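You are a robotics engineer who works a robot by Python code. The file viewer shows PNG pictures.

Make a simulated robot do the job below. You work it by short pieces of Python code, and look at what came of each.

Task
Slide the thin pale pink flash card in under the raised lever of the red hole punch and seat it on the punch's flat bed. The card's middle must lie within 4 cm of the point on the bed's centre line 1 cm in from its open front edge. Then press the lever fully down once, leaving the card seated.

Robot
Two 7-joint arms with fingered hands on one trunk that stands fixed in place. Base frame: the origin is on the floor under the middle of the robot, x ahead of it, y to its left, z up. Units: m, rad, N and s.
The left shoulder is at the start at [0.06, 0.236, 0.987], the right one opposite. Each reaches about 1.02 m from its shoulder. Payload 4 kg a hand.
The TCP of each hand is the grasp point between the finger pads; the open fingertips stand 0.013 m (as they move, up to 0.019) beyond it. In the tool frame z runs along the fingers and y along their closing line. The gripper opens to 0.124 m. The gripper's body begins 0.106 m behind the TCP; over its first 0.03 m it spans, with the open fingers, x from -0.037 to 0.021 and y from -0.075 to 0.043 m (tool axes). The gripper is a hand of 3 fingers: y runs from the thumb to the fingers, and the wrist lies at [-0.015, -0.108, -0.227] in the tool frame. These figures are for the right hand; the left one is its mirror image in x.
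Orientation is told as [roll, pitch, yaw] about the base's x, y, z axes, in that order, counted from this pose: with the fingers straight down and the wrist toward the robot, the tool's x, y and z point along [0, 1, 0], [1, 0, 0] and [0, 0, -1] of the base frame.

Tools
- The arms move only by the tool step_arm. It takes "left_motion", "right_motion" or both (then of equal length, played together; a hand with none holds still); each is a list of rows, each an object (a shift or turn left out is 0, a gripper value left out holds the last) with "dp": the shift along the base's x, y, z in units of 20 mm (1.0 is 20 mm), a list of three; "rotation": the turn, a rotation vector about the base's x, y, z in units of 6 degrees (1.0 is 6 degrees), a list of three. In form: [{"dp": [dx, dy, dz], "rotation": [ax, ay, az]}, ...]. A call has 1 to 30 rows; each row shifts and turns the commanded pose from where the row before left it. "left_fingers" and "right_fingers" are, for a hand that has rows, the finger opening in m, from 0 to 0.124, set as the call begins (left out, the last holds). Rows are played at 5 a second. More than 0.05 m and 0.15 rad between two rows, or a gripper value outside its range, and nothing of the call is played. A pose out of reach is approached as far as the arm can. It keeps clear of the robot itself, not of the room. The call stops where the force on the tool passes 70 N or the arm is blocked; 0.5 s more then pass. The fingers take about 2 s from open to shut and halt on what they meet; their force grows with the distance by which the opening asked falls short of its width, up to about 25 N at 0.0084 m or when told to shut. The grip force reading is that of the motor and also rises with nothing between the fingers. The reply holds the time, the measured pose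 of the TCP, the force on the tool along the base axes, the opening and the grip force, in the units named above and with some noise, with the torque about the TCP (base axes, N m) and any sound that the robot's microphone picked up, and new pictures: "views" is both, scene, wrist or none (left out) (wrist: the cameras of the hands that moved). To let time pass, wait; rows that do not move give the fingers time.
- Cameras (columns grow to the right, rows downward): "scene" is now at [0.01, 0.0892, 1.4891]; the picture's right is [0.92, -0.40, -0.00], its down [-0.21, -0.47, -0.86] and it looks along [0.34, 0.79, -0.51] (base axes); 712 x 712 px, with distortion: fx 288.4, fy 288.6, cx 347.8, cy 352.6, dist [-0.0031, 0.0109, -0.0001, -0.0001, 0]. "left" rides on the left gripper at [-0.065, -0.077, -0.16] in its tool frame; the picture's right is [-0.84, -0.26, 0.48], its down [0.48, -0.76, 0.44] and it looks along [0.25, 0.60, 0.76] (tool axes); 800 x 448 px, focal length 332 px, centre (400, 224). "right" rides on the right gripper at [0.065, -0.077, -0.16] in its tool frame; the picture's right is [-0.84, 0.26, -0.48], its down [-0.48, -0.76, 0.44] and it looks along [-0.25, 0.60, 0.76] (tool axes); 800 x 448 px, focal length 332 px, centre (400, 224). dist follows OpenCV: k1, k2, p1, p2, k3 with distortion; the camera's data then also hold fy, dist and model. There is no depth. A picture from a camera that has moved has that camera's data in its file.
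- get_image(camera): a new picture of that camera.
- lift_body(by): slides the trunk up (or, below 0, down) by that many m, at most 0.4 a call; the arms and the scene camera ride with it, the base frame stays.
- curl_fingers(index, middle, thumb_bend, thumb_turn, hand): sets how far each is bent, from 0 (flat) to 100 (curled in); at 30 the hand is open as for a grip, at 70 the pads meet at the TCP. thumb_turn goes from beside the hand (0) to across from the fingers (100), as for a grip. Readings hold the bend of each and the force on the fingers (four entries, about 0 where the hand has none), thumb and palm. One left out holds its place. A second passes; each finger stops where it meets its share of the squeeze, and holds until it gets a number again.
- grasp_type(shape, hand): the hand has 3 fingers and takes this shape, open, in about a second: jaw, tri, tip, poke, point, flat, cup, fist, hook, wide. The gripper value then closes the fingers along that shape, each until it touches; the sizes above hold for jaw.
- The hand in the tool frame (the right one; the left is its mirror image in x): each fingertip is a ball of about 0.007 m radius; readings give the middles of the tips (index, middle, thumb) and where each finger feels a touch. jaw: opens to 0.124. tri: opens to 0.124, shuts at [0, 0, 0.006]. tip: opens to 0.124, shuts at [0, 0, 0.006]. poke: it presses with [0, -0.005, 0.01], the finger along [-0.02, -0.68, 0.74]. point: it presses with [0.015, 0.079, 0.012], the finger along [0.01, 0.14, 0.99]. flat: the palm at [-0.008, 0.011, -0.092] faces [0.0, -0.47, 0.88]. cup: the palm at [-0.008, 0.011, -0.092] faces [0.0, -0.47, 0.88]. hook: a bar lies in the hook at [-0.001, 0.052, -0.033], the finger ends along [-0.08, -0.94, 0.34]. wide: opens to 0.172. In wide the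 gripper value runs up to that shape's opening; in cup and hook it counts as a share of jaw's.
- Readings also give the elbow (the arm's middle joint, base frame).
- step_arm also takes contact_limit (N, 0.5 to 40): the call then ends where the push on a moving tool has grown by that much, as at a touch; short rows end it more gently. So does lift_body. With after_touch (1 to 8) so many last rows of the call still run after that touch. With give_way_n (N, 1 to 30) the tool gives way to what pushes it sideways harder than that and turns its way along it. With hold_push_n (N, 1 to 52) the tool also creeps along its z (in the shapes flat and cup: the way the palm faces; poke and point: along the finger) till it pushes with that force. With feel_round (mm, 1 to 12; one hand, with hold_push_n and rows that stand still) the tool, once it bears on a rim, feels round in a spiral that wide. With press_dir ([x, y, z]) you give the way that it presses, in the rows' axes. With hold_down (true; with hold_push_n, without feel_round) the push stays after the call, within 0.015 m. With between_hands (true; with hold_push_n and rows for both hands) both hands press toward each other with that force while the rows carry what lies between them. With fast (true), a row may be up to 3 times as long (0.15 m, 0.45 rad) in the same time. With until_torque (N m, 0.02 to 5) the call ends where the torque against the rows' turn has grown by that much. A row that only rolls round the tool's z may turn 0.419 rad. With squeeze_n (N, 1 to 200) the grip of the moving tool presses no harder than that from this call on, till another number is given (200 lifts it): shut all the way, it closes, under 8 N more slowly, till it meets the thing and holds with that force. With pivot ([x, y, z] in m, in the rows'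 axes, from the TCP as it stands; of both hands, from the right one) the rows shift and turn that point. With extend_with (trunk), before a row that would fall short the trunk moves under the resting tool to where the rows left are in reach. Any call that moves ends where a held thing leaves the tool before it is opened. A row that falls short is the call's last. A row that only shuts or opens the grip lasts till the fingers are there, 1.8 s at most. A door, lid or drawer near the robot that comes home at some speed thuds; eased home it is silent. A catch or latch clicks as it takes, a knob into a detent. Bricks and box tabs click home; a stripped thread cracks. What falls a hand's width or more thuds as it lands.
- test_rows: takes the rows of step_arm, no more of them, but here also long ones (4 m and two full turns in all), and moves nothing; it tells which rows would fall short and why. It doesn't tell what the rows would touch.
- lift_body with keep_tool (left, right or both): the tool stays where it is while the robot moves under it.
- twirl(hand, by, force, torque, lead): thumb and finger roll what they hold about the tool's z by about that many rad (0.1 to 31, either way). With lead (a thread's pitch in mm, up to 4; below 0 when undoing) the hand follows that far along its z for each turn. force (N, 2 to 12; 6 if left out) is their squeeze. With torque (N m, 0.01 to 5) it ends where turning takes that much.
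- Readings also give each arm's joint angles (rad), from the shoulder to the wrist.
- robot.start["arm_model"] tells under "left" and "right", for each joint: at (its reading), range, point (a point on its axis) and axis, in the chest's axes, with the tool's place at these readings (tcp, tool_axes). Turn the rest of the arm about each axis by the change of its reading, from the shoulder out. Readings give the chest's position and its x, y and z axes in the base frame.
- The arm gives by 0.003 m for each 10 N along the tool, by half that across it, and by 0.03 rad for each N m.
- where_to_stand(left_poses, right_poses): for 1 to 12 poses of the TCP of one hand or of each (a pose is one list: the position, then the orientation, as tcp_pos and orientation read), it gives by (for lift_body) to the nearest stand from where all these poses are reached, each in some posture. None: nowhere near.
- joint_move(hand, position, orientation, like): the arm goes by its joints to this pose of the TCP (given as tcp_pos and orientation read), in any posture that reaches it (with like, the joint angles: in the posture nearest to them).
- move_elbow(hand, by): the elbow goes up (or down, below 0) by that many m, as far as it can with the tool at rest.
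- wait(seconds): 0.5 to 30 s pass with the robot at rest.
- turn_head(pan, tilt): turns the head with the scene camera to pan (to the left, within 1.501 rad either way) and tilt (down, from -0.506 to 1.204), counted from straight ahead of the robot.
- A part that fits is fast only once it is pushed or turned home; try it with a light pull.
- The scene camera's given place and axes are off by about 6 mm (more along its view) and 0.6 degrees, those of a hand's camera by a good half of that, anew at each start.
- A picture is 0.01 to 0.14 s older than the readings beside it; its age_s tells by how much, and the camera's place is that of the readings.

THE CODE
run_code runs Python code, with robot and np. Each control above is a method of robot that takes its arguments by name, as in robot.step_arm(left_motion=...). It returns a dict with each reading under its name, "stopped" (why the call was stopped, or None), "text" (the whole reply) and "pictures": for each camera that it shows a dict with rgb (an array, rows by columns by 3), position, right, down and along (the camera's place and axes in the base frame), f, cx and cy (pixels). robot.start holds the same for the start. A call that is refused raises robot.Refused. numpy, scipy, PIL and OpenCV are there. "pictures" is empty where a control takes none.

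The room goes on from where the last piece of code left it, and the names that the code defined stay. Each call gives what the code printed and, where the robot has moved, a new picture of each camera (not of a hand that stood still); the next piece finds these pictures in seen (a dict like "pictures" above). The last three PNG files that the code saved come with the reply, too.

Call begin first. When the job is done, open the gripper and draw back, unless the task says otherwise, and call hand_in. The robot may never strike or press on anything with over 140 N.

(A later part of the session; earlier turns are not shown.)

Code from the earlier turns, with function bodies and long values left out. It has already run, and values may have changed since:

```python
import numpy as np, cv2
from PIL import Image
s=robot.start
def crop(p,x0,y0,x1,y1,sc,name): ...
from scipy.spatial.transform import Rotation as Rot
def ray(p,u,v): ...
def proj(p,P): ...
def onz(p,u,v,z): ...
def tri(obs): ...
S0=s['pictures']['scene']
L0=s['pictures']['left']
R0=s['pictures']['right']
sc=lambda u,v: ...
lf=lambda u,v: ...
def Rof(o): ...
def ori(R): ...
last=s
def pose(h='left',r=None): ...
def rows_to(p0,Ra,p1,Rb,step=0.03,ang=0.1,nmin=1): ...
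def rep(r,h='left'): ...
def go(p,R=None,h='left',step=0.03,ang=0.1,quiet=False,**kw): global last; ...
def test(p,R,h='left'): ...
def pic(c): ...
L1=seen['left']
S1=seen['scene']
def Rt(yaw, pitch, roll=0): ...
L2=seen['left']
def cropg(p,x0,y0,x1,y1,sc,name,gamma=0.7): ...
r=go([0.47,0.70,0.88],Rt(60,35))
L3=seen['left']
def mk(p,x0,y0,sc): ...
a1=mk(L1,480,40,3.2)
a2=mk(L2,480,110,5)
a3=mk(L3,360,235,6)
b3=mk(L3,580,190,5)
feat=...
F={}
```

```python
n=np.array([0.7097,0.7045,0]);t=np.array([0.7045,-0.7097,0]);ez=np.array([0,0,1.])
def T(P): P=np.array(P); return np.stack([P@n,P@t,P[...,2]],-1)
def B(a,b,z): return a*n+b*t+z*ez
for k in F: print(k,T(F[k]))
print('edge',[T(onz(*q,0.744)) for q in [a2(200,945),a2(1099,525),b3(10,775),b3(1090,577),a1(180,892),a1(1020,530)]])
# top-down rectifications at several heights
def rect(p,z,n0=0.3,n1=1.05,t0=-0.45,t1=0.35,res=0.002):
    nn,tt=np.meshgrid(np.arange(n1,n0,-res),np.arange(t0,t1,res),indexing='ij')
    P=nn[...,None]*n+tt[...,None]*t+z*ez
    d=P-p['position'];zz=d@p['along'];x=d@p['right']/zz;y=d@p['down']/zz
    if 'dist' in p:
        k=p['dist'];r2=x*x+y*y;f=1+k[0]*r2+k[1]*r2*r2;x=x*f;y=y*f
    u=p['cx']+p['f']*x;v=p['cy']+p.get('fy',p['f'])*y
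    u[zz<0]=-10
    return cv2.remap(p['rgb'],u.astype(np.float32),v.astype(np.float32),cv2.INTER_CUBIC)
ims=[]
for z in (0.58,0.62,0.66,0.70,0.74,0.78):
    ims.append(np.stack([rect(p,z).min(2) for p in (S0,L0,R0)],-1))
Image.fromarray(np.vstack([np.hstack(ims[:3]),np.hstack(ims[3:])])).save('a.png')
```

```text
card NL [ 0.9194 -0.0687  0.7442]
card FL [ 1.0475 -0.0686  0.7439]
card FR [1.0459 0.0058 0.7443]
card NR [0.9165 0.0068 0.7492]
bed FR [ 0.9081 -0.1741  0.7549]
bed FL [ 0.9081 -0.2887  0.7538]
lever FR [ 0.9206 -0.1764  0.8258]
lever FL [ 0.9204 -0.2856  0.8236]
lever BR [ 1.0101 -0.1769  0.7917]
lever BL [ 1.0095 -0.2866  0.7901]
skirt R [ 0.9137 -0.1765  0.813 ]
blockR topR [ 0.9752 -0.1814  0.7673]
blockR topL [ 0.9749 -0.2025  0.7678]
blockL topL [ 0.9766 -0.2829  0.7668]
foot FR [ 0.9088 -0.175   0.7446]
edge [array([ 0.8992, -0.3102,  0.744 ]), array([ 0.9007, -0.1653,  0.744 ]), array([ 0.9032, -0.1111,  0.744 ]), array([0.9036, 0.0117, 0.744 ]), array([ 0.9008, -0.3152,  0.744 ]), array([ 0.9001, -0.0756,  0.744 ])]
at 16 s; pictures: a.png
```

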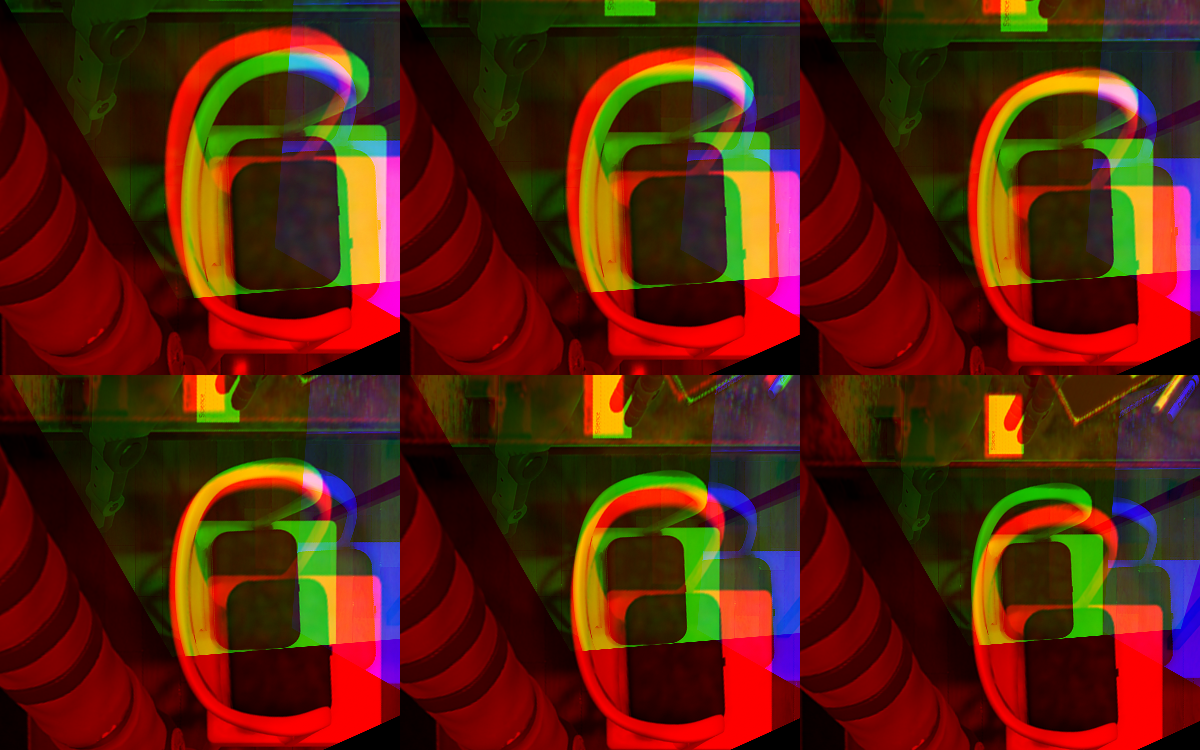

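```python
from scipy.optimize import least_squares
AM=s['arm_model']
def fk(q,h='left',r=None):
    r=r or last; m=AM[h]
    Rc=np.array(r['chest axes']).T; pc=np.array(r['chest position'])
    R=np.eye(3);p=np.zeros(3);pts=[]
    for i in range(7):
        a=np.array(m['axis'][i]);a/=np.linalg.norm(a);c=np.array(m['point'][i])
        pts.append(pc+Rc@(R@c+p))
        Ri=Rot.from_rotvec(a*(q[i]-m['at'][i])).as_matrix()
        p=R@(c-Ri@c)+p;R=R@Ri
    return pc+Rc@(R@np.array(m['tcp'])+p),Rc@R@np.array(m['tool_axes']).T,np.array(pts)
def ik(P,R,q0,h='left',w=0.002):
    rg=np.array(AM[h]['range']);q0=np.clip(q0,rg[:,0]+.03,rg[:,1]-.03)
    def f(q):
        p,Rq,_=fk(q,h);return np.r_[p-P,0.2*Rot.from_matrix(Rq@R.T).as_rotvec(),w*(q-q0)]
    o=least_squares(f,q0,bounds=(rg[:,0]+.02,rg[:,1]-.02));return o.x,np.linalg.norm(o.fun[:6])
print(fk(last['left_joint angles'])[:2],pose())
def Rup(yaw=44.8,down=0,roll=0):
    # thumb on top, fingers below; tool z heads along yaw, tilted down by 'down' degrees
    Rb=np.array([[0,-1,0],[0,0,-1],[1,0,0.]]).T
    return Rot.from_euler('z',yaw,degrees=True).as_matrix()@Rot.from_euler('y',down,degrees=True).as_matrix()@Rot.from_euler('x',roll,degrees=True).as_matrix()@Rb
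print(np.linalg.det(Rup()))
for P,R in [(B(0.87,-0.125,0.745),Rup()),(B(0.87,-0.125,0.745),Rup(35)),(B(0.87,-0.231,0.757),Rup()),(B(0.80,-0.231,0.80),Rup()),(B(0.80,-0.231,0.90),Rup())]:
    for q0 in ([0.8,0.1,-0.2,1.7,0.4,0.6,2.4],[0.8,0.1,-0.2,1.7,0.4,0.6,-2.9],[0.8,0.1,-0.2,1.7,0,-0.6,2.4]):
        q,e=ik(P,R,np.array(q0)); print(q,round(e,4),T(fk(q)[2][[3,5]]).ravel())
    print()
for P,R in [(B(1.01,-0.03,0.755),Rt(44.8,0)),(B(0.94,-0.125,0.755),Rt(44.8,0)),(B(0.93,-0.231,0.83),Rt(44.8,0))]:
    q,e=ik(P,R,np.array([0.8,0.1,-0.2,1.7,0.4,0.6,-0.7])); print(q,round(e,4),T(fk(q)[2][[3,5]]).ravel())
```

```text
(array([0.4686, 0.697 , 0.8841]), array([[-0.8691,  0.4086,  0.2787],
       [ 0.4946,  0.7131,  0.4969],
       [ 0.0043,  0.5697, -0.8218]])) (array([0.4718, 0.6991, 0.8819]), array([[-0.8689,  0.41  ,  0.2774],
       [ 0.495 ,  0.713 ,  0.4966],
       [ 0.0058,  0.5688, -0.8225]]))
0.9999999999999998
[ 0.8117  0.6321  0.0202  2.0854  0.1641 -0.7706  2.7919] 0.0001 [ 0.5382 -0.1949  1.2007  0.6433 -0.1098  0.8526]
[ 0.3066  0.7278 -0.5932  2.0853 -0.0264 -0.7459 -2.982 ] 0.0001 [ 0.5368 -0.0733  1.2087  0.6433 -0.1098  0.8525]
[ 0.8113  0.6322  0.0198  2.0854  0.1637 -0.7709  2.7924] 0.0 [ 0.5383 -0.1948  1.2007  0.6432 -0.1098  0.8525]

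[ 0.9991  0.6177  0.1458  2.0817 -0.1003 -0.6972  2.7851] 0.0001 [ 0.5287 -0.2386  1.1962  0.644  -0.1486  0.8526]
[ 0.4571  0.6793 -0.5087  2.0816 -0.3032 -0.7692 -2.982 ] 0.0001 [ 0.5398 -0.1176  1.2099  0.644  -0.1486  0.8525]
[ 0.9351  0.6138  0.0692  2.0818 -0.1265 -0.702   2.846 ] 0.0 [ 0.5306 -0.2254  1.2     0.6439 -0.1486  0.8525]

[ 1.1083  0.5623  0.1143  2.0673 -0.1094 -0.671   2.8698] 0.0001 [ 0.5085 -0.2654  1.2093  0.6433 -0.2157  0.8646]
[ 0.6317  0.6097 -0.463   2.0671 -0.2908 -0.7281 -2.982 ] 0.0001 [ 0.5311 -0.1699  1.2178  0.6433 -0.2158  0.8645]
[ 1.042   0.5598  0.0346  2.0673 -0.1363 -0.676   2.9296] 0.0 [ 0.512  -0.253   1.2122  0.6432 -0.2157  0.8645]

[ 1.0778  0.3882  0.0438  2.3045 -0.1609 -0.7421  2.9344] 0.0001 [ 0.4656 -0.2553  1.263   0.5733 -0.2157  0.9076]
[ 0.4928  0.4622 -0.6226  2.3044 -0.3263 -0.8063 -2.982 ] 0.0001 [ 0.4894 -0.165   1.2679  0.5733 -0.2158  0.9076]
[ 1.0093  0.3882 -0.0332  2.3045 -0.1802 -0.7471  2.9744] 0.0 [ 0.4684 -0.2461  1.2647  0.5732 -0.2157  0.9075]

[ 0.9761  0.1198 -0.0144  2.3279 -0.1501 -0.4992  2.982 ] 0.0001 [ 0.3841 -0.2326  1.3291  0.5733 -0.2157  1.0076]
[ 0.0973  0.1997 -0.9628  2.3276 -0.3702 -0.5416 -2.982 ] 0.0001 [ 0.3979 -0.1767  1.3349  0.5733 -0.216   1.0075]
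[ 0.9762  0.12   -0.0143  2.328  -0.1502 -0.4997  2.982 ] 0.0001 [ 0.3841 -0.2326  1.3291  0.5732 -0.2157  1.0075]

[ 0.3256  0.9222 -0.6512  1.0877  0.3419  0.3724 -0.0851] 0.0001 [ 0.5664 -0.044   1.1449  0.9023 -0.0452  0.9817]
[ 0.4493  0.6767 -0.5067  1.4645  0.448   0.1704 -0.4188] 0.0 [ 0.5388 -0.116   1.2113  0.8324 -0.1402  0.9817]
[ 0.6645  0.5059 -0.3816  1.4395  0.3541  0.3165 -0.5011] 0.0 [ 0.5061 -0.1857  1.246   0.8224 -0.2461  1.0567]
at 16 s; pictures: none, as the robot has not moved
```

```python
def ik7(P,R,q7,q0,h='left'):
    rg=np.array(AM[h]['range'])[:6];q0=np.clip(np.array(q0)[:6],rg[:,0]+.03,rg[:,1]-.03)
    def f(q):
        p,Rq,_=fk(np.r_[q,q7],h);return np.r_[p-P,0.2*Rot.from_matrix(Rq@R.T).as_rotvec()]
    o=least_squares(f,q0,bounds=(rg[:,0]+.02,rg[:,1]-.02));return np.r_[o.x,q7],np.linalg.norm(o.fun)
for P,R in [(B(0.87,-0.125,0.745),Rup(40)),(B(0.87,-0.231,0.757),Rup())]:
    q=np.array([0.81,0.63,0.02,2.08,0.16,-0.77,2.8])
    for q7 in (2.9,2.7,2.5,2.3,2.1,1.9):
        q,e=ik7(P,R,q7,q); print(q,round(e,4),T(fk(q)[2][3]))
    q=np.array([0.3,0.7,-0.6,2.08,0,-0.77,2.8])
    for q7 in (-2.9,-2.7,-2.5,-2.3,-2.1):
        q,e=ik7(P,R,q7,q); print(q,round(e,4),T(fk(q)[2][3]))
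    print()
```

```text
[ 0.7788  0.6225 -0.0674  2.0875 -0.009  -0.7385  2.9   ] 0.0 [ 0.5363 -0.1905  1.2051]
[ 0.9958  0.6305  0.1915  2.0875  0.069  -0.7426  2.7   ] 0.0 [ 0.5319 -0.2359  1.1927]
[ 1.199   0.6706  0.4376  2.0876  0.1446 -0.7573  2.5   ] 0.0 [ 0.5254 -0.2795  1.1735]
[ 1.3747  0.7403  0.6586  2.0876  0.2152 -0.7828  2.3   ] 0.0 [ 0.5168 -0.3206  1.1472]
[ 1.5182  0.8362  0.8509  2.0877  0.278  -0.8191  2.1   ] 0.0 [ 0.5059 -0.3584  1.1133]
[ 1.6305  0.955   1.0175  2.0877  0.3304 -0.8662  1.9   ] 0.0 [ 0.4926 -0.3913  1.0716]
[ 0.3094  0.7337 -0.6415  2.0874 -0.1909 -0.7723 -2.9   ] 0.0 [ 0.5382 -0.0748  1.2069]
[ 0.165   0.8261 -0.8337  2.0874 -0.2568 -0.8046 -2.7   ] 0.0 [ 0.535  -0.0254  1.1948]
[ 0.0513  0.941  -1.0002  2.0874 -0.3132 -0.8479 -2.5   ] 0.0 [0.529  0.0237 1.1739]
[-0.0351  1.0758 -1.1464  2.0874 -0.3575 -0.9015 -2.3   ] 0.0 [0.5201 0.0709 1.1432]
[-0.0976  1.2282 -1.278   2.0874 -0.3875 -0.9645 -2.1   ] 0.0 [0.5079 0.1138 1.1024]

[ 1.0754  0.5608  0.0746  2.0673 -0.1233 -0.6736  2.9   ] 0.0 [ 0.5103 -0.2592  1.2108]
[ 1.2876  0.5845  0.3311  2.0674 -0.0323 -0.664   2.7   ] 0.0 [ 0.4984 -0.2992  1.1985]
[ 1.4711  0.6347  0.559   2.0674  0.0597 -0.6657  2.5   ] 0.0 [ 0.4855 -0.3365  1.1808]
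[ 1.6215  0.707   0.7554  2.0675  0.1499 -0.6789  2.3   ] 0.0 [ 0.4717 -0.371   1.1577]
[ 1.7411  0.7983  0.9242  2.0675  0.2351 -0.7039  2.1   ] 0.0 [ 0.4568 -0.4027  1.1287]
[ 1.8342  0.9071  1.0717  2.0675  0.3124 -0.7412  1.9   ] 0.0 [ 0.4408 -0.4308  1.0931]
[ 0.5502  0.6367 -0.5655  2.0672 -0.3208 -0.746  -2.9   ] 0.0 [ 0.5348 -0.15    1.2158]
[ 0.3769  0.7251 -0.7935  2.0672 -0.3853 -0.7976 -2.7   ] 0.0 [ 0.5423 -0.0998  1.2048]
[ 0.242   0.8434 -0.9901  2.0672 -0.435  -0.8619 -2.5   ] 0.0 [ 0.5474 -0.0477  1.1839]
[ 0.1436  0.9879 -1.1595  2.0672 -0.4669 -0.938  -2.3   ] 0.0 [0.5492 0.0038 1.1515]
[ 0.0774  1.1541 -1.3086  2.0672 -0.4791 -1.0233 -2.1   ] 0.0 [0.5466 0.0514 1.1069]
at 16 s; pictures: none, as the robot has not moved
```

```python
r=go(pose()[0]+[0,0,0.13],left_fingers=0.03)
P=B(0.80,-0.231,0.98);R=Rup()
q,e=ik7(P,R,2.5,[1.4,0.3,0.5,2.3,0,-0.5,2.5]);print(q,e)
try:
    last=robot.joint_move(hand='left',position=list(P),orientation=list(ori(R)),like=list(q)); rep(last); print(last['left_joint angles'],last['left_fingertips'])
except robot.Refused as ex: print('refused',ex)
```

```text
t 17.8 stop None pos [0.4718, 0.697, 1.0106] ori [0.006, -0.603, 1.048] F [0.0, -0.1, 0.1] M [0.0, -0.01, -0.01] w 0.0402 ff [0.0, 0.1, 0.0, 0.0, 0.0, 0.0] elb [0.3631, 0.1527, 1.2331]
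[-0.1654 -0.1365 -1.0412  2.2903  0.2944 -0.2868  2.5   ] 6.430425539877292e-08
solution.py:74: UserWarning: Gimbal lock detected. Setting third angle to zero since it is not possible to uniquely determine all angles.
t 24.1 stop None pos [0.4053, 0.7277, 0.9804] ori [0.287, 1.568, -2.075] F [-0.5, 0.3, 0.5] M [0.01, 0.02, 0.0] w 0.031 ff [0.0, 0.0, 0.0, 0.1, 0.1, 0.1] elb [0.0263, 0.4094, 1.3475]
[-0.143, -0.152, -1.007, 2.295, 0.351, -0.284, 2.438] [[-0.0076, 0.0223, 0.0057], [0.0083, 0.0217, 0.0049], [0.0003, -0.0237, 0.0077]]
at 24 s; pictures: scene, left
```

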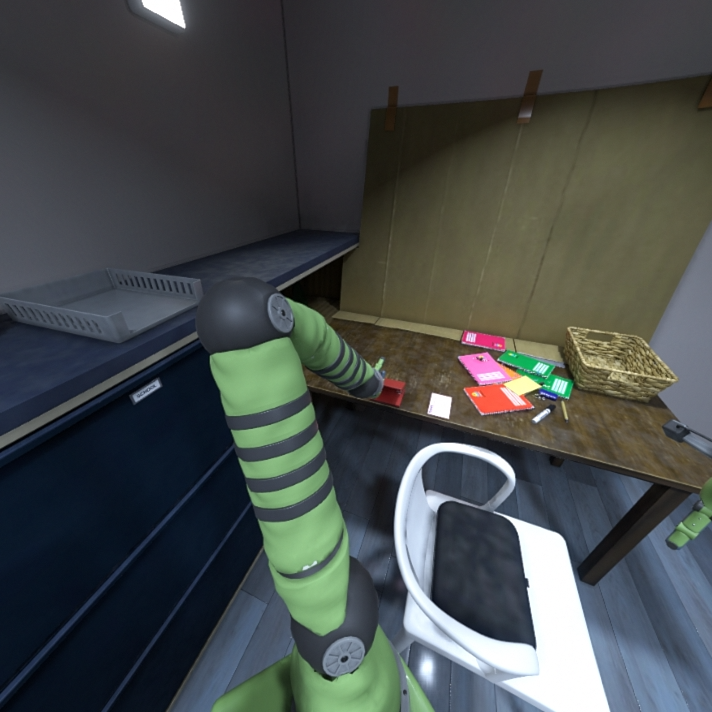

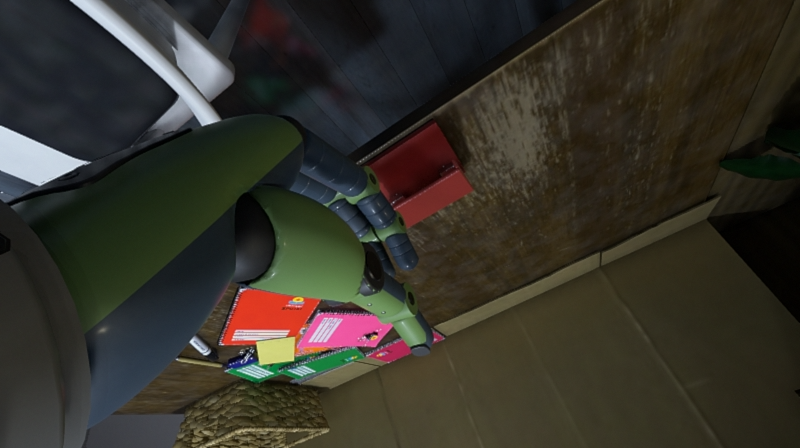

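```python
L4=seen['left']
test(B(0.84,-0.22,0.76),Rup())
r=go(B(0.83,-0.22,0.82),Rup())
L5=pic('left')
r=go(B(0.85,-0.22,0.735),Rup(),contact_limit=6)
print(r['left_joint angles'])
L6=pic('left')
def view(p,P,half,name,size=900,gamma=0.7,up=ez,ret=False):
    # virtual upright camera aimed at P
    a=np.array(P)-p['position'];D=np.linalg.norm(a);a/=D
    rr=np.cross(a,up);rr/=np.linalg.norm(rr);dd=np.cross(a,rr)
    f=size/2/(half/D);H=int(size*0.7)
    u,v=np.meshgrid(np.arange(size),np.arange(H))
    d=a+((u-size/2)/f)[...,None]*rr+((v-H/2)/f)[...,None]*dd
    zz=d@p['along'];x=d@p['right']/zz;y=d@p['down']/zz
    if 'dist' in p:
        k=p['dist'];r2=x*x+y*y;ff=1+k[0]*r2+k[1]*r2*r2;x=x*ff;y=y*ff
    im=cv2.remap((255*(p['rgb']/255.)**gamma).astype(np.uint8),(p['cx']+p['f']*x).astype(np.float32),(p['cy']+p.get('fy',p['f'])*y).astype(np.float32),cv2.INTER_CUBIC)
    if name: Image.fromarray(im).save(name)
    return dict(position=p['position'],right=rr,down=dd,along=a,f=f,cx=size/2,cy=H/2,rgb=im)
V6=view(L6,B(0.96,-0.231,0.775),0.085,'a.png',1100,0.55)
```

```text
every row is in reach
left fingertips at the last pose, as now bent (base frame): [[0.439, 0.757, 0.738], [0.451, 0.745, 0.738], [0.447, 0.752, 0.783]]
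t 27.0 stop None pos [0.4318, 0.7378, 0.8197] ori [-2.888, 1.565, 1.035] F [-1.2, -1.0, 0.7] M [-0.01, -0.03, -0.01] w 0.0311 ff [0.1, 0.1, 0.0, 0.0, 0.1, 0.0] elb [0.0358, 0.5645, 1.2108]
t 30.9 stop None pos [0.4487, 0.7558, 0.7388] ori [0.46, 1.565, -1.897] F [0.0, 0.8, 1.5] M [0.0, 0.01, 0.04] w 0.0311 ff [0.1, 0.0, 0.1, 0.1, 0.1, 0.0] elb [0.0404, 0.6121, 1.1182]
[-1.407, -0.833, -2.236, 2.119, 0.192, -0.777, 2.122]
at 31 s; pictures: scene, left, a.png
```

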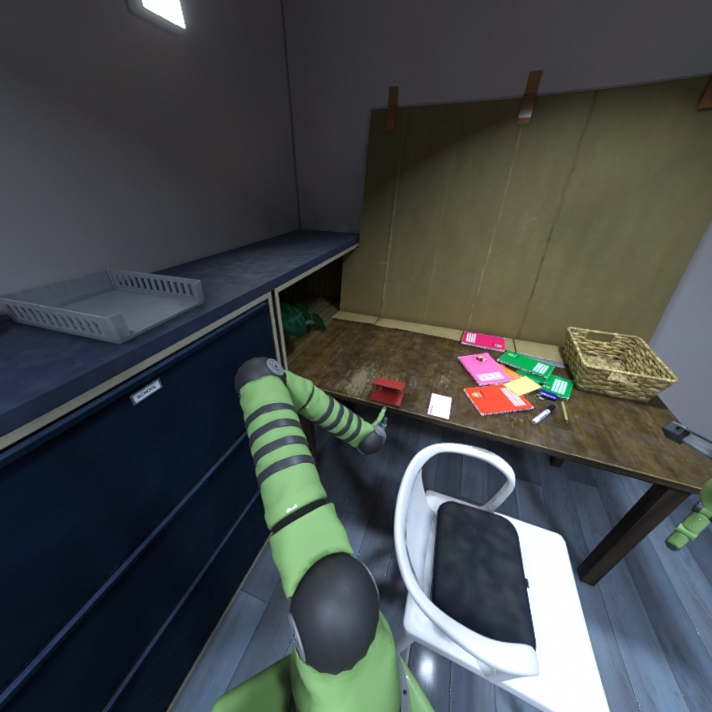

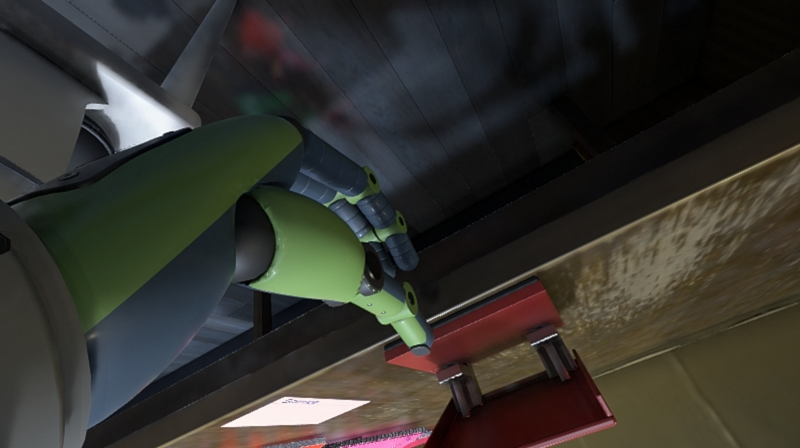

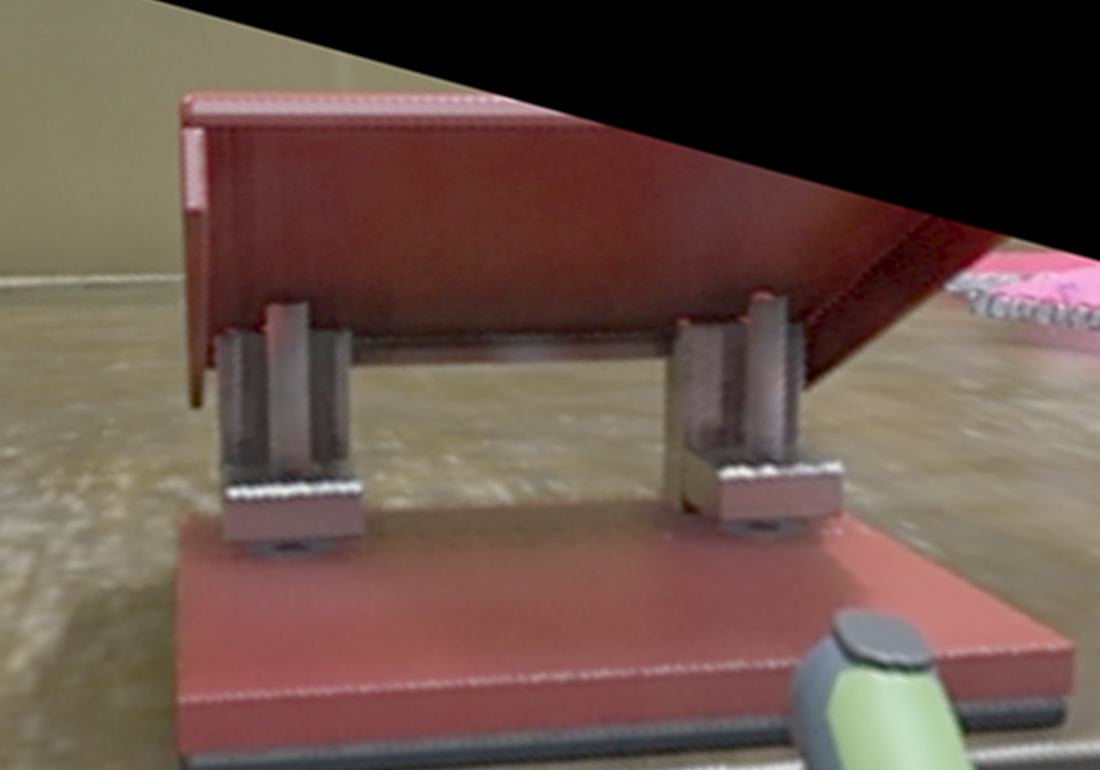

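```python
def onplane(p,u,v,nv,d):
    o,dd=ray(p,u,v); return o+dd*(d-o@nv)/(dd@nv)
for nm,q in dict(bedFL=(182,699),bedFR=(1073,645)).items(): print(nm,T(onplane(V6,*q,n,0.9081)),T(onz(V6,*q,0.7545)))
for nm,q in dict(LtopL=(225,492),LbotL=(225,541),LtopR=(362,487),LbotR=(362,535),RtopL=(721,472),RbotL=(721,520),RtopR=(843,467),RbotR=(843,513)).items(): print(nm,T(onplane(V6,*q,n,0.9755)))
for nm,q in dict(dieL=(291,546),dieR=(762,527),postR=(686,513),backL=(181,518)).items(): print(nm,T(onz(V6,*q,0.7545)))
r=go(B(0.83,-0.22,0.76),Rup(),contact_limit=6)
test(B(0.86,-0.33,0.73),Rup(10))
r=go(B(0.86,-0.33,0.73),Rup(10),contact_limit=6)
L7=pic('left')
V7=view(L7,B(0.96,-0.231,0.775),0.085,'a.png',1100,0.55)
```

```text
bedFL [ 0.9081 -0.2874  0.7451] [ 0.8789 -0.2871  0.7545]
bedFR [ 0.9081 -0.169   0.745 ] [ 0.8788 -0.1846  0.7545]
LtopL [ 0.9755 -0.2806  0.757 ]
LbotL [ 0.9755 -0.2808  0.749 ]
LtopR [ 0.9755 -0.2588  0.7569]
LbotR [ 0.9755 -0.259   0.749 ]
RtopL [ 0.9755 -0.1986  0.7571]
RbotL [ 0.9755 -0.1985  0.7488]
RtopR [ 0.9755 -0.1771  0.7571]
RbotR [ 0.9755 -0.1769  0.7491]
dieL [ 0.9469 -0.2718  0.7545]
dieR [ 0.9454 -0.2012  0.7545]
postR [ 0.9571 -0.2098  0.7545]
backL [ 0.969  -0.2875  0.7545]
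t 32.6 stop None pos [0.4369, 0.7435, 0.7585] ori [-1.944, 1.57, 1.98] F [0.9, -0.1, -0.1] M [0.0, 0.0, -0.01] w 0.0311 ff [0.0, 0.1, 0.0, 0.1, 0.0, 0.0] elb [0.0281, 0.6054, 1.1392]
every row is in reach
left fingertips at the last pose, as now bent (base frame): [[0.38, 0.848, 0.706], [0.383, 0.831, 0.706], [0.385, 0.84, 0.751]]
t 37.9 stop None pos [0.3759, 0.8395, 0.7291] ori [1.721, 1.57, -1.242] F [-0.3, 0.5, -0.8] M [-0.01, 0.0, 0.02] w 0.0311 ff [0.1, 0.0, 0.1, 0.0, 0.1, 0.0] elb [-0.1094, 0.5939, 1.0193]
at 38 s; pictures: scene, left, a.png
```

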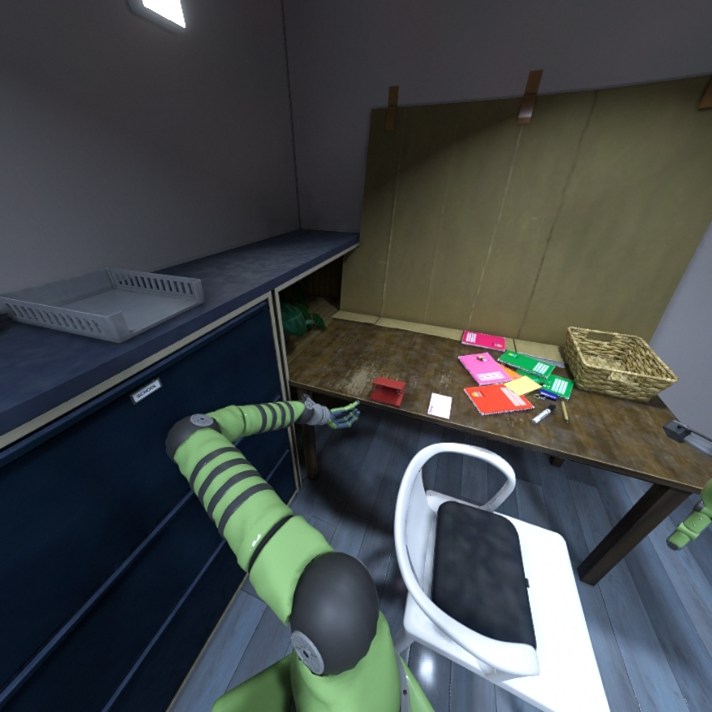

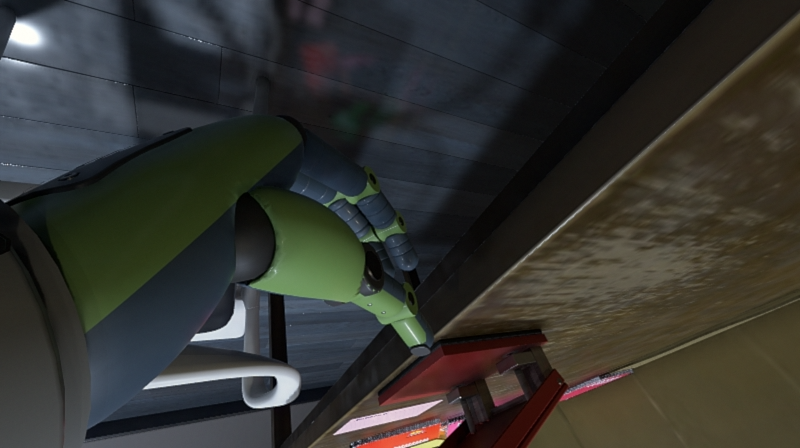

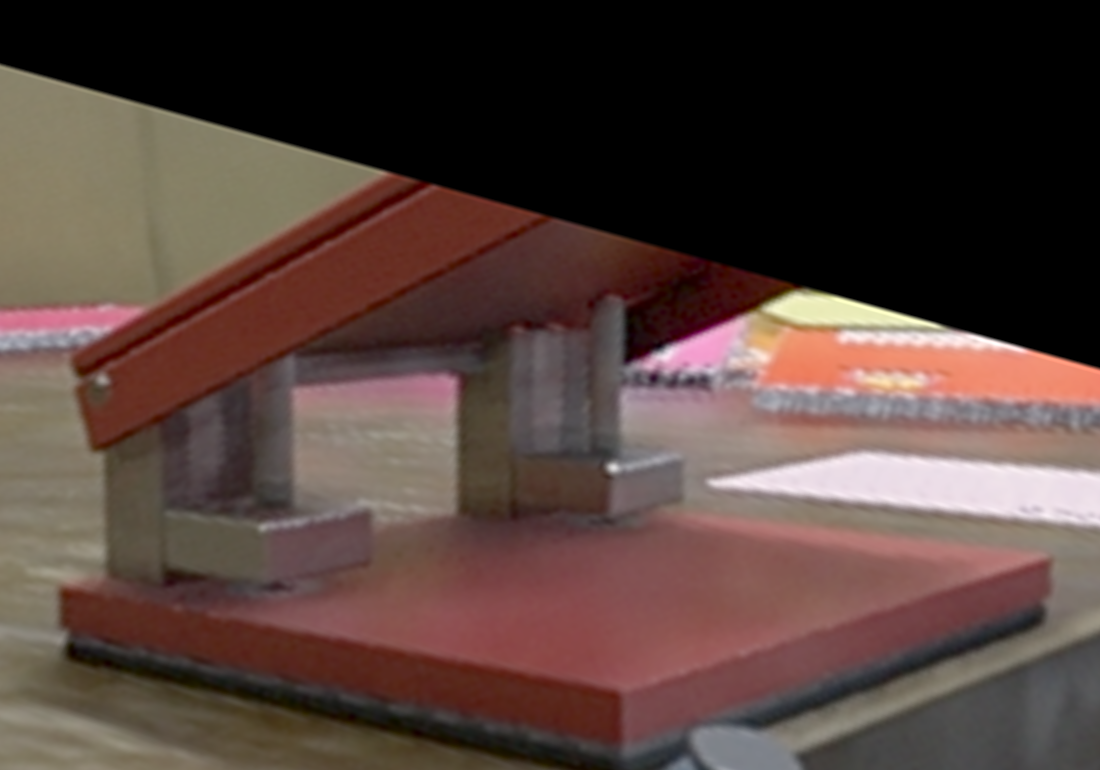

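```python
V4=view(L4,B(0.96,-0.231,0.775),0.10,'a.png',1100,0.55)
V5=view(L5,B(0.96,-0.231,0.775),0.10,'b.png',1100,0.55)
V6c=view(L6,B(0.98,-0.03,0.74),0.10,'c.png',1100,0.7)
```

```text
at 38 s; pictures: a.png, b.png, c.png
```

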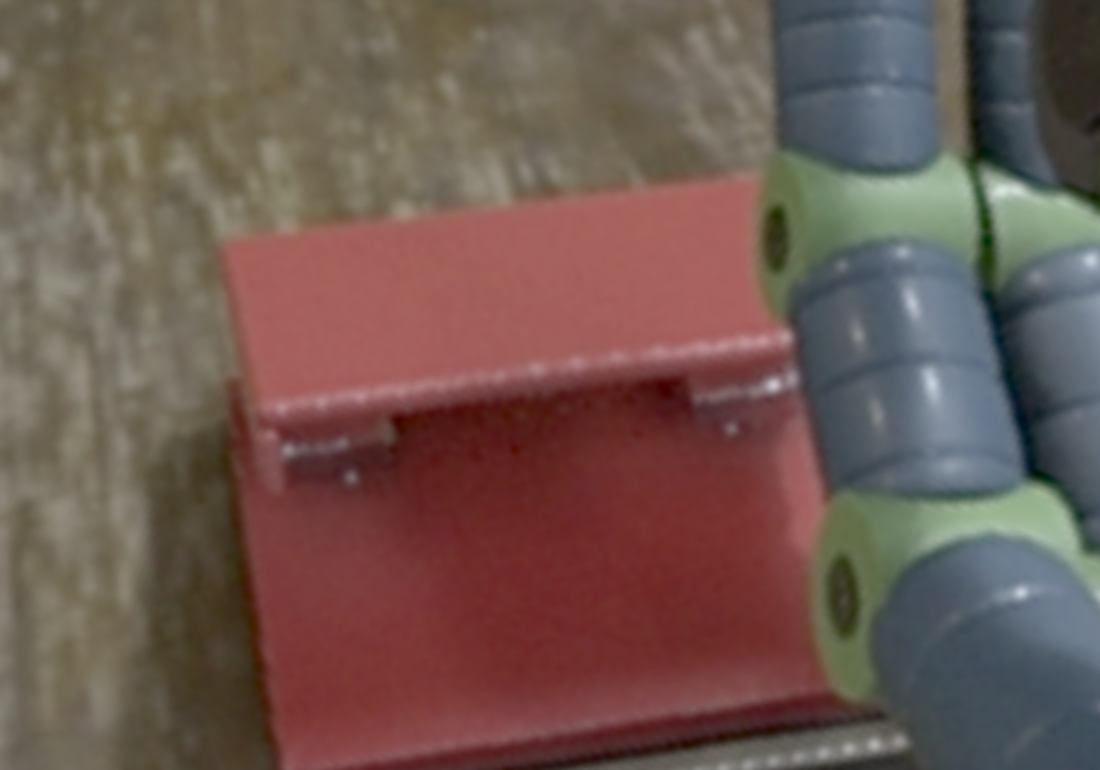

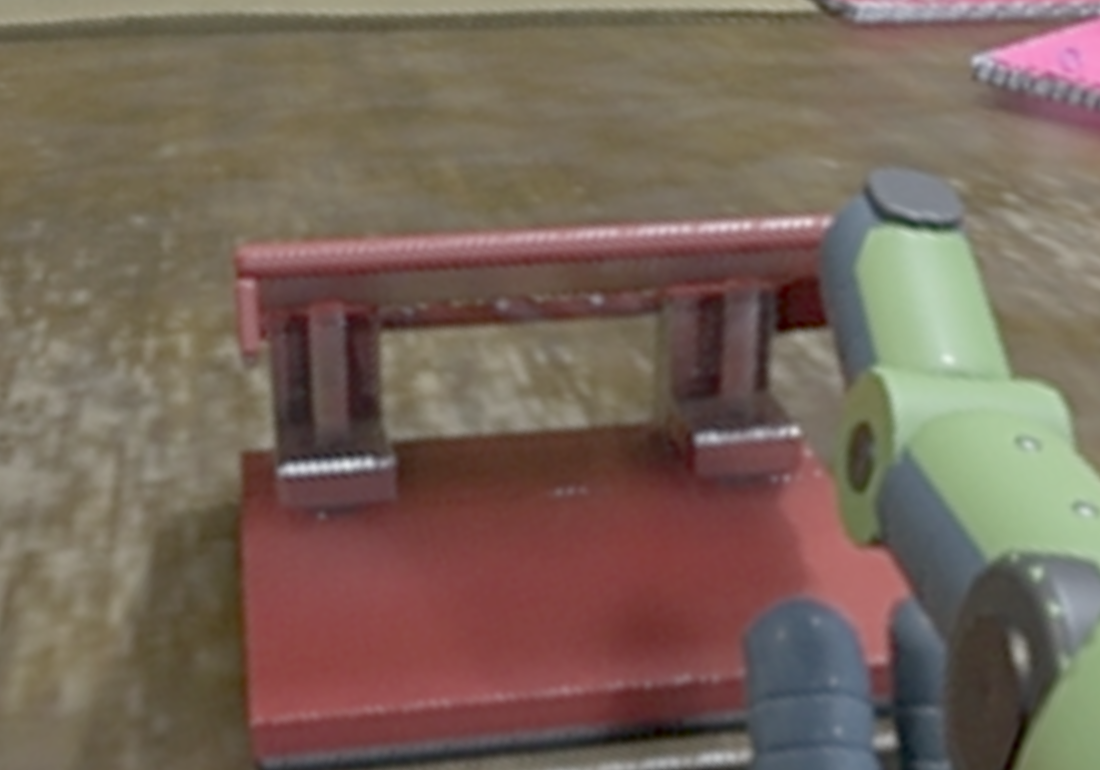

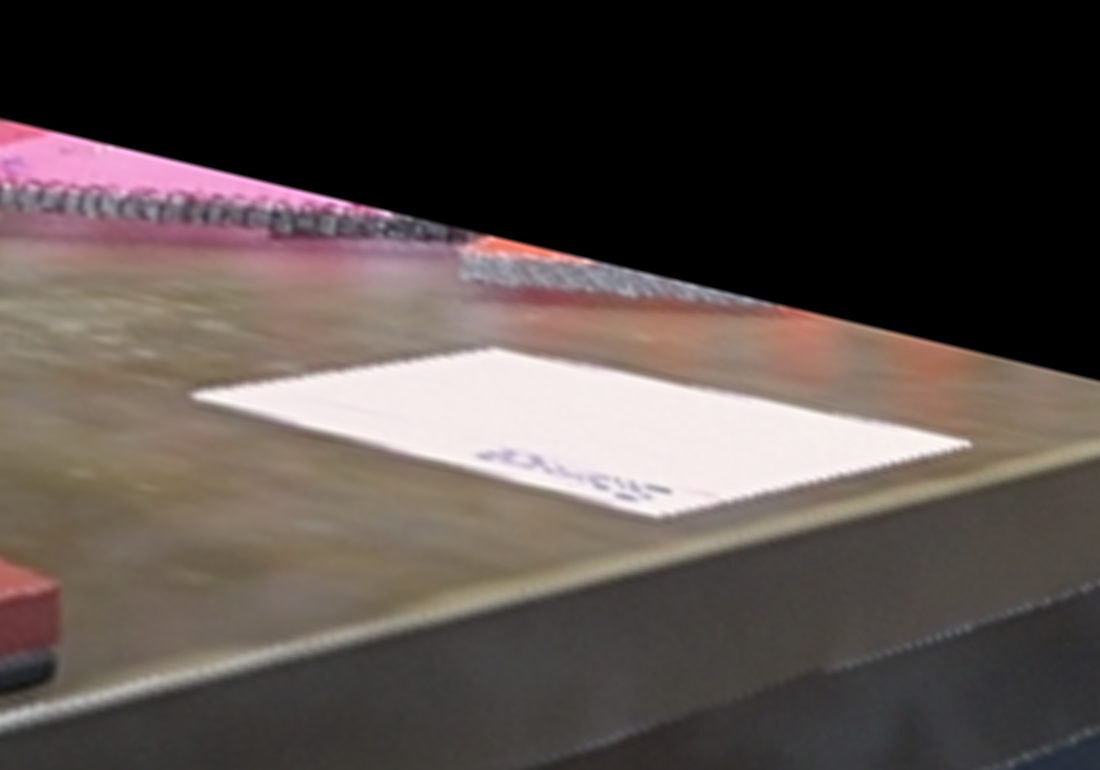

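```python
def back(V,p):
    def f(u,v):
        o,d=ray(V,u,v); q=proj(p,o+d); return (p,q[0],q[1])
    return f
v4=back(V4,L4);v5=back(V5,L5);v6=back(V6,L6);v6c=back(V6c,L6);v7=back(V7,L7)
feat={
'card NL':[a1(976,473),b3(277,639),lf(566,303),v6c(657,517)],
'card FL':[a1(633,222),b3(98,207),lf(401,247),a2(1040,22),v6c(188,397),v7(705,483)],
'card FR':[a1(873,91),b3(528,62),(L2,768.5,70.5),v6c(490,347),v7(865,452)],
'card NR':[b3(947,502),lf(625,172),v6c(975,443)],
'bed FR':[a1(621,662),a2(985,482),a3(842,657),v6(1074,645),v7(1052,555)],
'bed FL':[a1(243,829),a2(275,820),v6(180,699),v7(622,692),v5(250,724),v4(283,765)],
'bed BL':[v6(180,518),v7(60,587),v5(242,453),v4(228,380),a2(117,552)],
'lever FR':[a1(613,513),a2(785,73),a3(597,252)],
'lever FL':[a1(198,716),a2(92,465),v6(186,100),v5(240,252),v4(262,412)],
'lever BR':[a1(390,369),a3(757,87)],
'lever BL':[a1(81,538),a2(56,430),v4(222,243),v7(73,352)],
'skirt R':[a1(627,558),a2(838,160),a3(635,350)],
'blockR topR':[a2(668,308),a3(783,315),v6(843,467),v5(800,430),v7(683,456)],
'blockR topL':[a2(557,366),a3(672,345),v6(720,472),v5(695,437),v7(610,467),v4(697,398)],
'blockL topL':[a2(168,574),a3(315,448),v6(225,492),v5(278,470),v7(268,524),v4(283,452)],
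'blockL topR':[v6(362,487),v5(395,463),v7(372,508),a2(262,520)],
'blockL botL':[v6(225,541),v5(279,507),v7(268,583)],
'blockL botR':[v6(362,535),v5(396,499),v7(372,563)],
'blockR botL':[v6(721,520),v5(696,476),v7(610,519)],
'blockR botR':[v6(843,513),v5(799,469),v7(683,501)],
'postR':[v6(686,513),v7(513,519)],
}
def cal(p,c,d=np.zeros(6)):
    M=np.array([p['right'],p['down'],p['along']]).T
    M2=Rot.from_rotvec(d[3:]).as_matrix()@M@Rot.from_rotvec(c[3:6]).as_matrix()
    q=dict(p);q['position']=p['position']+M@c[:3]+d[:3];q['right'],q['down'],q['along']=M2.T
    if len(c)>6:q['f']=p['f']*(1+c[6])
    return q
views=[L0,L1,L2,L3,L4,L5,L6,L7];vid={id(p):i for i,p in enumerate(views)}
keys=list(feat)
X0=np.array([tri(feat[k])[0] for k in keys])
def res(x):
    c=x[:7];D=x[7:7+6*len(views)].reshape(-1,6);X=x[7+6*len(views):].reshape(-1,3)
    C=[cal(p,c,D[i]) for i,p in enumerate(views)]
    o=[]
    for k,P in zip(keys,X):
        for p,u,v in feat[k]: o+=list((proj(C[vid[id(p)]],P)-[u,v])/0.6)
    o+=list(c[:3]/0.004)+list(c[3:6]/0.007)+[c[6]/0.002]+list((D/[.0007,.0007,.0007,.002,.002,.002]).ravel())
    o+=list((X[:4,2]-X[:4,2].mean())/0.0003)
    return np.array(o)
o=least_squares(res,np.r_[np.zeros(7+6*len(views)),X0.ravel()],loss='soft_l1',x_scale=0.001)
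CAL=o.x[:7];print(CAL,np.sqrt(np.mean(o.fun**2)));print(o.x[7:7+6*len(views)].reshape(-1,6))
X=o.x[7+6*len(views):].reshape(-1,3)
for k,P in zip(keys,X): F[k]=P;print(k,T(P))
```

```text
[ 0.0018  0.0022  0.0003 -0.0065  0.0035 -0.0012 -0.0006] 0.47150726422563327
[[-0.0002 -0.0001 -0.0002 -0.0008  0.0013  0.0001]
 [-0.0001  0.0004  0.0003  0.0017 -0.001   0.0003]
 [ 0.0005 -0.0002  0.0002  0.0001 -0.0001 -0.0004]
 [-0.0004 -0.0003 -0.0002 -0.001   0.0021  0.0002]
 [-0.0003 -0.0002 -0.0003 -0.0011  0.0014  0.0005]
 [ 0.0001  0.      0.0001  0.0005 -0.0005  0.0001]
 [ 0.0006  0.0006  0.0001 -0.0003 -0.0007 -0.0006]
 [-0.     -0.0001 -0.      0.     -0.0001  0.0003]]
card NL [ 0.9161 -0.069   0.7396]
card FL [ 1.0436 -0.0695  0.7396]
card FR [1.044  0.007  0.7398]
card NR [0.9168 0.0073 0.7396]
bed FR [ 0.9053 -0.1729  0.7511]
bed FL [ 0.9051 -0.2881  0.7507]
bed BL [ 1.0089 -0.2882  0.7507]
lever FR [ 0.9184 -0.1754  0.8216]
lever FL [ 0.9167 -0.2854  0.8215]
lever BR [ 1.0087 -0.1761  0.7856]
lever BL [ 1.0074 -0.2862  0.7855]
skirt R [ 0.9114 -0.1756  0.8089]
blockR topR [ 0.9724 -0.1803  0.7628]
blockR topL [ 0.9725 -0.2014  0.7628]
blockL topL [ 0.972  -0.2811  0.7627]
blockL topR [ 0.9722 -0.26    0.7625]
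blockL botL [ 0.9717 -0.2814  0.7548]
blockL botR [ 0.9724 -0.2598  0.7546]
blockR botL [ 0.9733 -0.2007  0.7542]
blockR botR [ 0.9726 -0.1799  0.7547]
postR [ 0.9947 -0.2007  0.7514]
at 38 s; pictures: none, as the robot has not moved
```

```python
import warnings; warnings.filterwarnings('ignore')
def lp(): return cal(pic('left'),CAL)
r=go(B(0.80,-0.26,0.80),Rup(35),contact_limit=8)
r=go(B(0.80,-0.22,0.98),Rup())
P=B(1.006,-0.031,0.96);R=Rt(44.8,-3)
q,e=ik(P,R,np.array([0.6,0.6,-0.3,1.3,0.35,0.4,-0.3]));print(q,e,T(fk(q)[2][3]))
try:
    last=robot.joint_move(hand='left',position=list(P),orientation=list(ori(R)),like=list(q)); rep(last); print(last['left_joint angles'],last['left_fingertips'])
except robot.Refused as ex: print('refused',ex)
```

```text
t 43.2 stop None pos [0.3856, 0.7472, 0.8] ori [0.016, 1.567, -2.522] F [0.6, 0.0, 0.5] M [-0.01, -0.04, 0.0] w 0.0311 ff [0.0, 0.0, 0.0, 0.1, 0.0, 0.1] elb [-0.0431, 0.5693, 1.1883]
t 45.3 stop None pos [0.4124, 0.7217, 0.9779] ori [-2.17, 1.564, 1.756] F [-0.3, 0.3, 1.8] M [0.04, 0.02, 0.0] w 0.0311 ff [0.0, 0.0, 0.1, 0.1, 0.0, 0.1] elb [0.0213, 0.4216, 1.3392]
[ 0.3037  0.7345 -0.5918  0.8321  0.0794  0.8331  0.0786] 4.4862934415683506e-05 [ 0.5381 -0.0729  1.2073]
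t 48.9 stop None pos [0.6921, 0.7306, 0.9586] ori [-0.002, 0.056, 0.78] F [-0.1, -0.3, 0.8] M [-0.02, -0.04, 0.0] w 0.0311 ff [0.1, 0.0, 0.1, 0.0, 0.1, 0.0] elb [0.3251, 0.4345, 1.2126]
[0.319, 0.716, -0.539, 0.845, 0.026, 0.829, 0.099] [[-0.0076, 0.0223, 0.0057], [0.0083, 0.0217, 0.0049], [0.0003, -0.0237, 0.0077]]
at 49 s; pictures: scene, left
```

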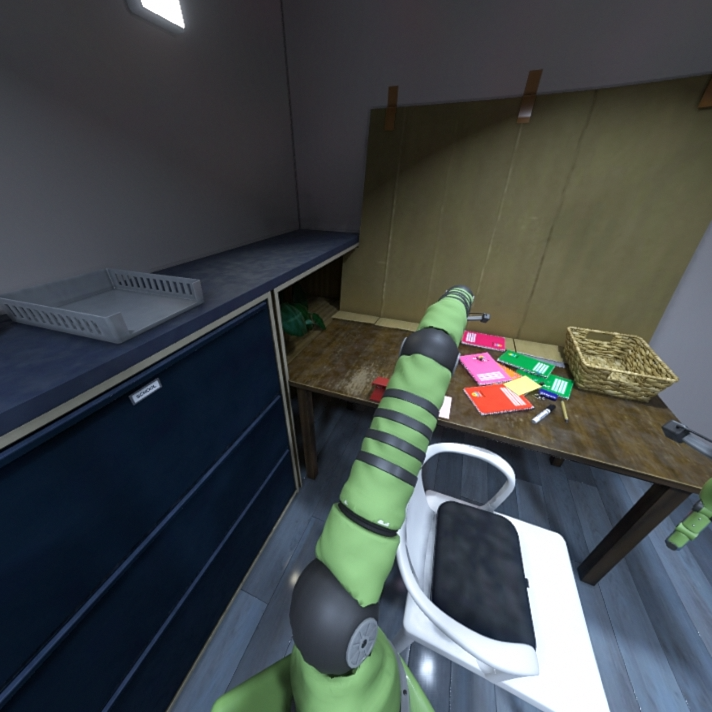

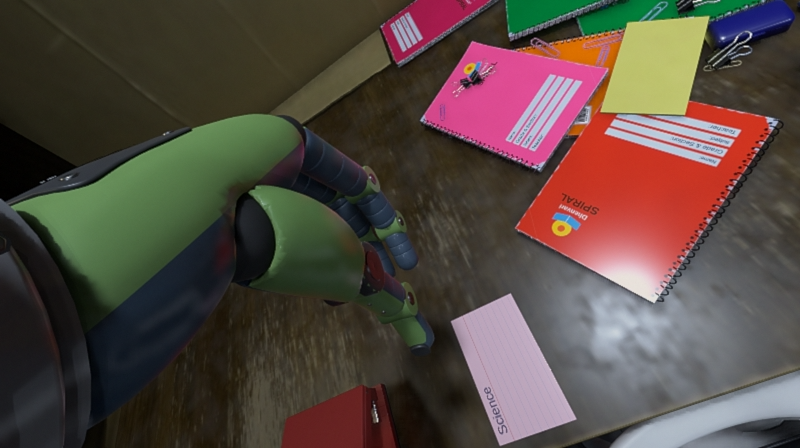

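```python
L8=cal(seen['left'],CAL)
for q in [(451,321),(511,293),(576,419),(500,446)]: print(T(onz(L8,*q,0.7396)))
Rd=Rt(44.8,-3)
r=go(B(1.006,-0.031,0.78),Rd)
r=go(B(1.006,-0.031,0.765),Rd)
last=robot.wait(seconds=0.6);rep(last);F0=np.array(last['left_force'])
r=go(B(1.006,-0.031,0.745),Rd,step=0.001,contact_limit=3)
last=robot.wait(seconds=0.6);rep(last);print(T(pose()[0]))
print(last['text'])
```

```text
[ 1.0427 -0.069   0.7396]
[1.0428 0.007  0.7396]
[0.9166 0.0064 0.7396]
[ 0.9159 -0.069   0.7396]
t 50.7 stop None pos [0.6909, 0.7325, 0.7826] ori [0.0, 0.048, 0.779] F [-0.1, 0.3, -0.1] M [0.02, -0.04, 0.02] w 0.0311 ff [0.0, 0.1, 0.0, 0.0, 0.1, 0.1] elb [0.3538, 0.4458, 1.1622]
t 51.4 stop None pos [0.692, 0.7297, 0.7637] ori [0.002, 0.05, 0.788] F [-0.4, 0.7, -0.4] M [-0.04, -0.02, 0.0] w 0.0311 ff [0.1, 0.1, 0.0, 0.0, 0.0, 0.0] elb [0.3568, 0.4452, 1.1542]
t 52.0 stop None pos [0.6915, 0.7296, 0.7636] ori [0.002, 0.054, 0.788] F [-0.1, 0.4, 0.6] M [-0.01, 0.0, 0.05] w 0.0311 ff [0.0, 0.0, 0.0, 0.0, 0.1, 0.0] elb [0.3568, 0.4452, 1.1542]
t 55.0 stop stopped in row 13 (left hand): the force on the tool changed by as much as was asked; the commanded pose now lies on the row's line, as far along as the tool got pos [0.6941, 0.7304, 0.7547] ori [0.002, 0.054, 0.788] F [0.4, -0.3, 0.1] M [0.0, 0.0, -0.02] w 0.0285 ff [0.1, 0.0, 0.1, 0.1, 0.2, 0.0] elb [0.364, 0.4442, 1.1486]
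t 55.6 stop None pos [0.6942, 0.7303, 0.7548] ori [0.002, 0.054, 0.788] F [0.1, 0.8, -0.1] M [0.01, 0.01, -0.01] w 0.0302 ff [0.0, 0.0, 0.0, 0.0, 0.1, 0.0] elb [0.364, 0.4442, 1.1486]
[ 1.0072 -0.0292  0.7548]
time_s: 55.6
left_tcp_pos: [0.6942, 0.7303, 0.7548]
left_orientation: [0.002, 0.054, 0.788]
left_force: [0.1, 0.8, -0.1]
left_mean force: [-0.14, -0.07, 0.48]
left_moment: [0.01, 0.01, -0.01]
left_gripper_width: 0.0302
left_grip_force: 0.0
left_shape: jaw
left_bend: [60.0, 61.0, 60.0, 100.0]
left_finger forces: [0.0, 0.0, 0.0, 0.0, 0.1, 0.0]
left_fingertips: [[-0.0076, 0.0223, 0.0057], [0.0083, 0.0217, 0.0049], [-0.0003, -0.0227, 0.0075]]
left_joint angles: [0.382, 0.897, -0.527, 1.056, 0.105, 0.438, 0.08]
left_elbow: [0.364, 0.4442, 1.1486]
right_tcp_pos: [0.622, 0.1003, 1.0181]
right_orientation: [-0.002, 0.001, 0.0]
right_force: [0.4, -0.8, -0.2]
right_mean force: [-0.15, -0.39, 0.29]
right_moment: [-0.03, 0.01, 0.0]
right_gripper_width: 0.1237
right_grip_force: 0.1
right_shape: jaw
right_bend: [30.0, 30.0, 30.0, 98.0]
right_finger forces: [0.0, 0.1, 0.1, 0.1, 0.0, 0.0]
right_fingertips: [[0.0081, 0.0698, 0.0052], [-0.009, 0.0687, 0.0039], [-0.0005, -0.0692, 0.002]]
right_joint angles: [-0.712, 0.62, -0.003, 1.52, -0.892, 0.878, 1.143]
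right_elbow: [0.2611, -0.1763, 1.3269]
trunk travel left (down, up): [-0.35, 0.24]
chest position: [0.0019, 0.0025, 0.9869]
chest axes: [[1.0, 0.0, -0.0024], [0.0, 1.0, -0.0016], [0.0024, 0.0016, 1.0]]
head pan, tilt: [1.161, 0.538]
at 56 s; pictures: scene, left
```

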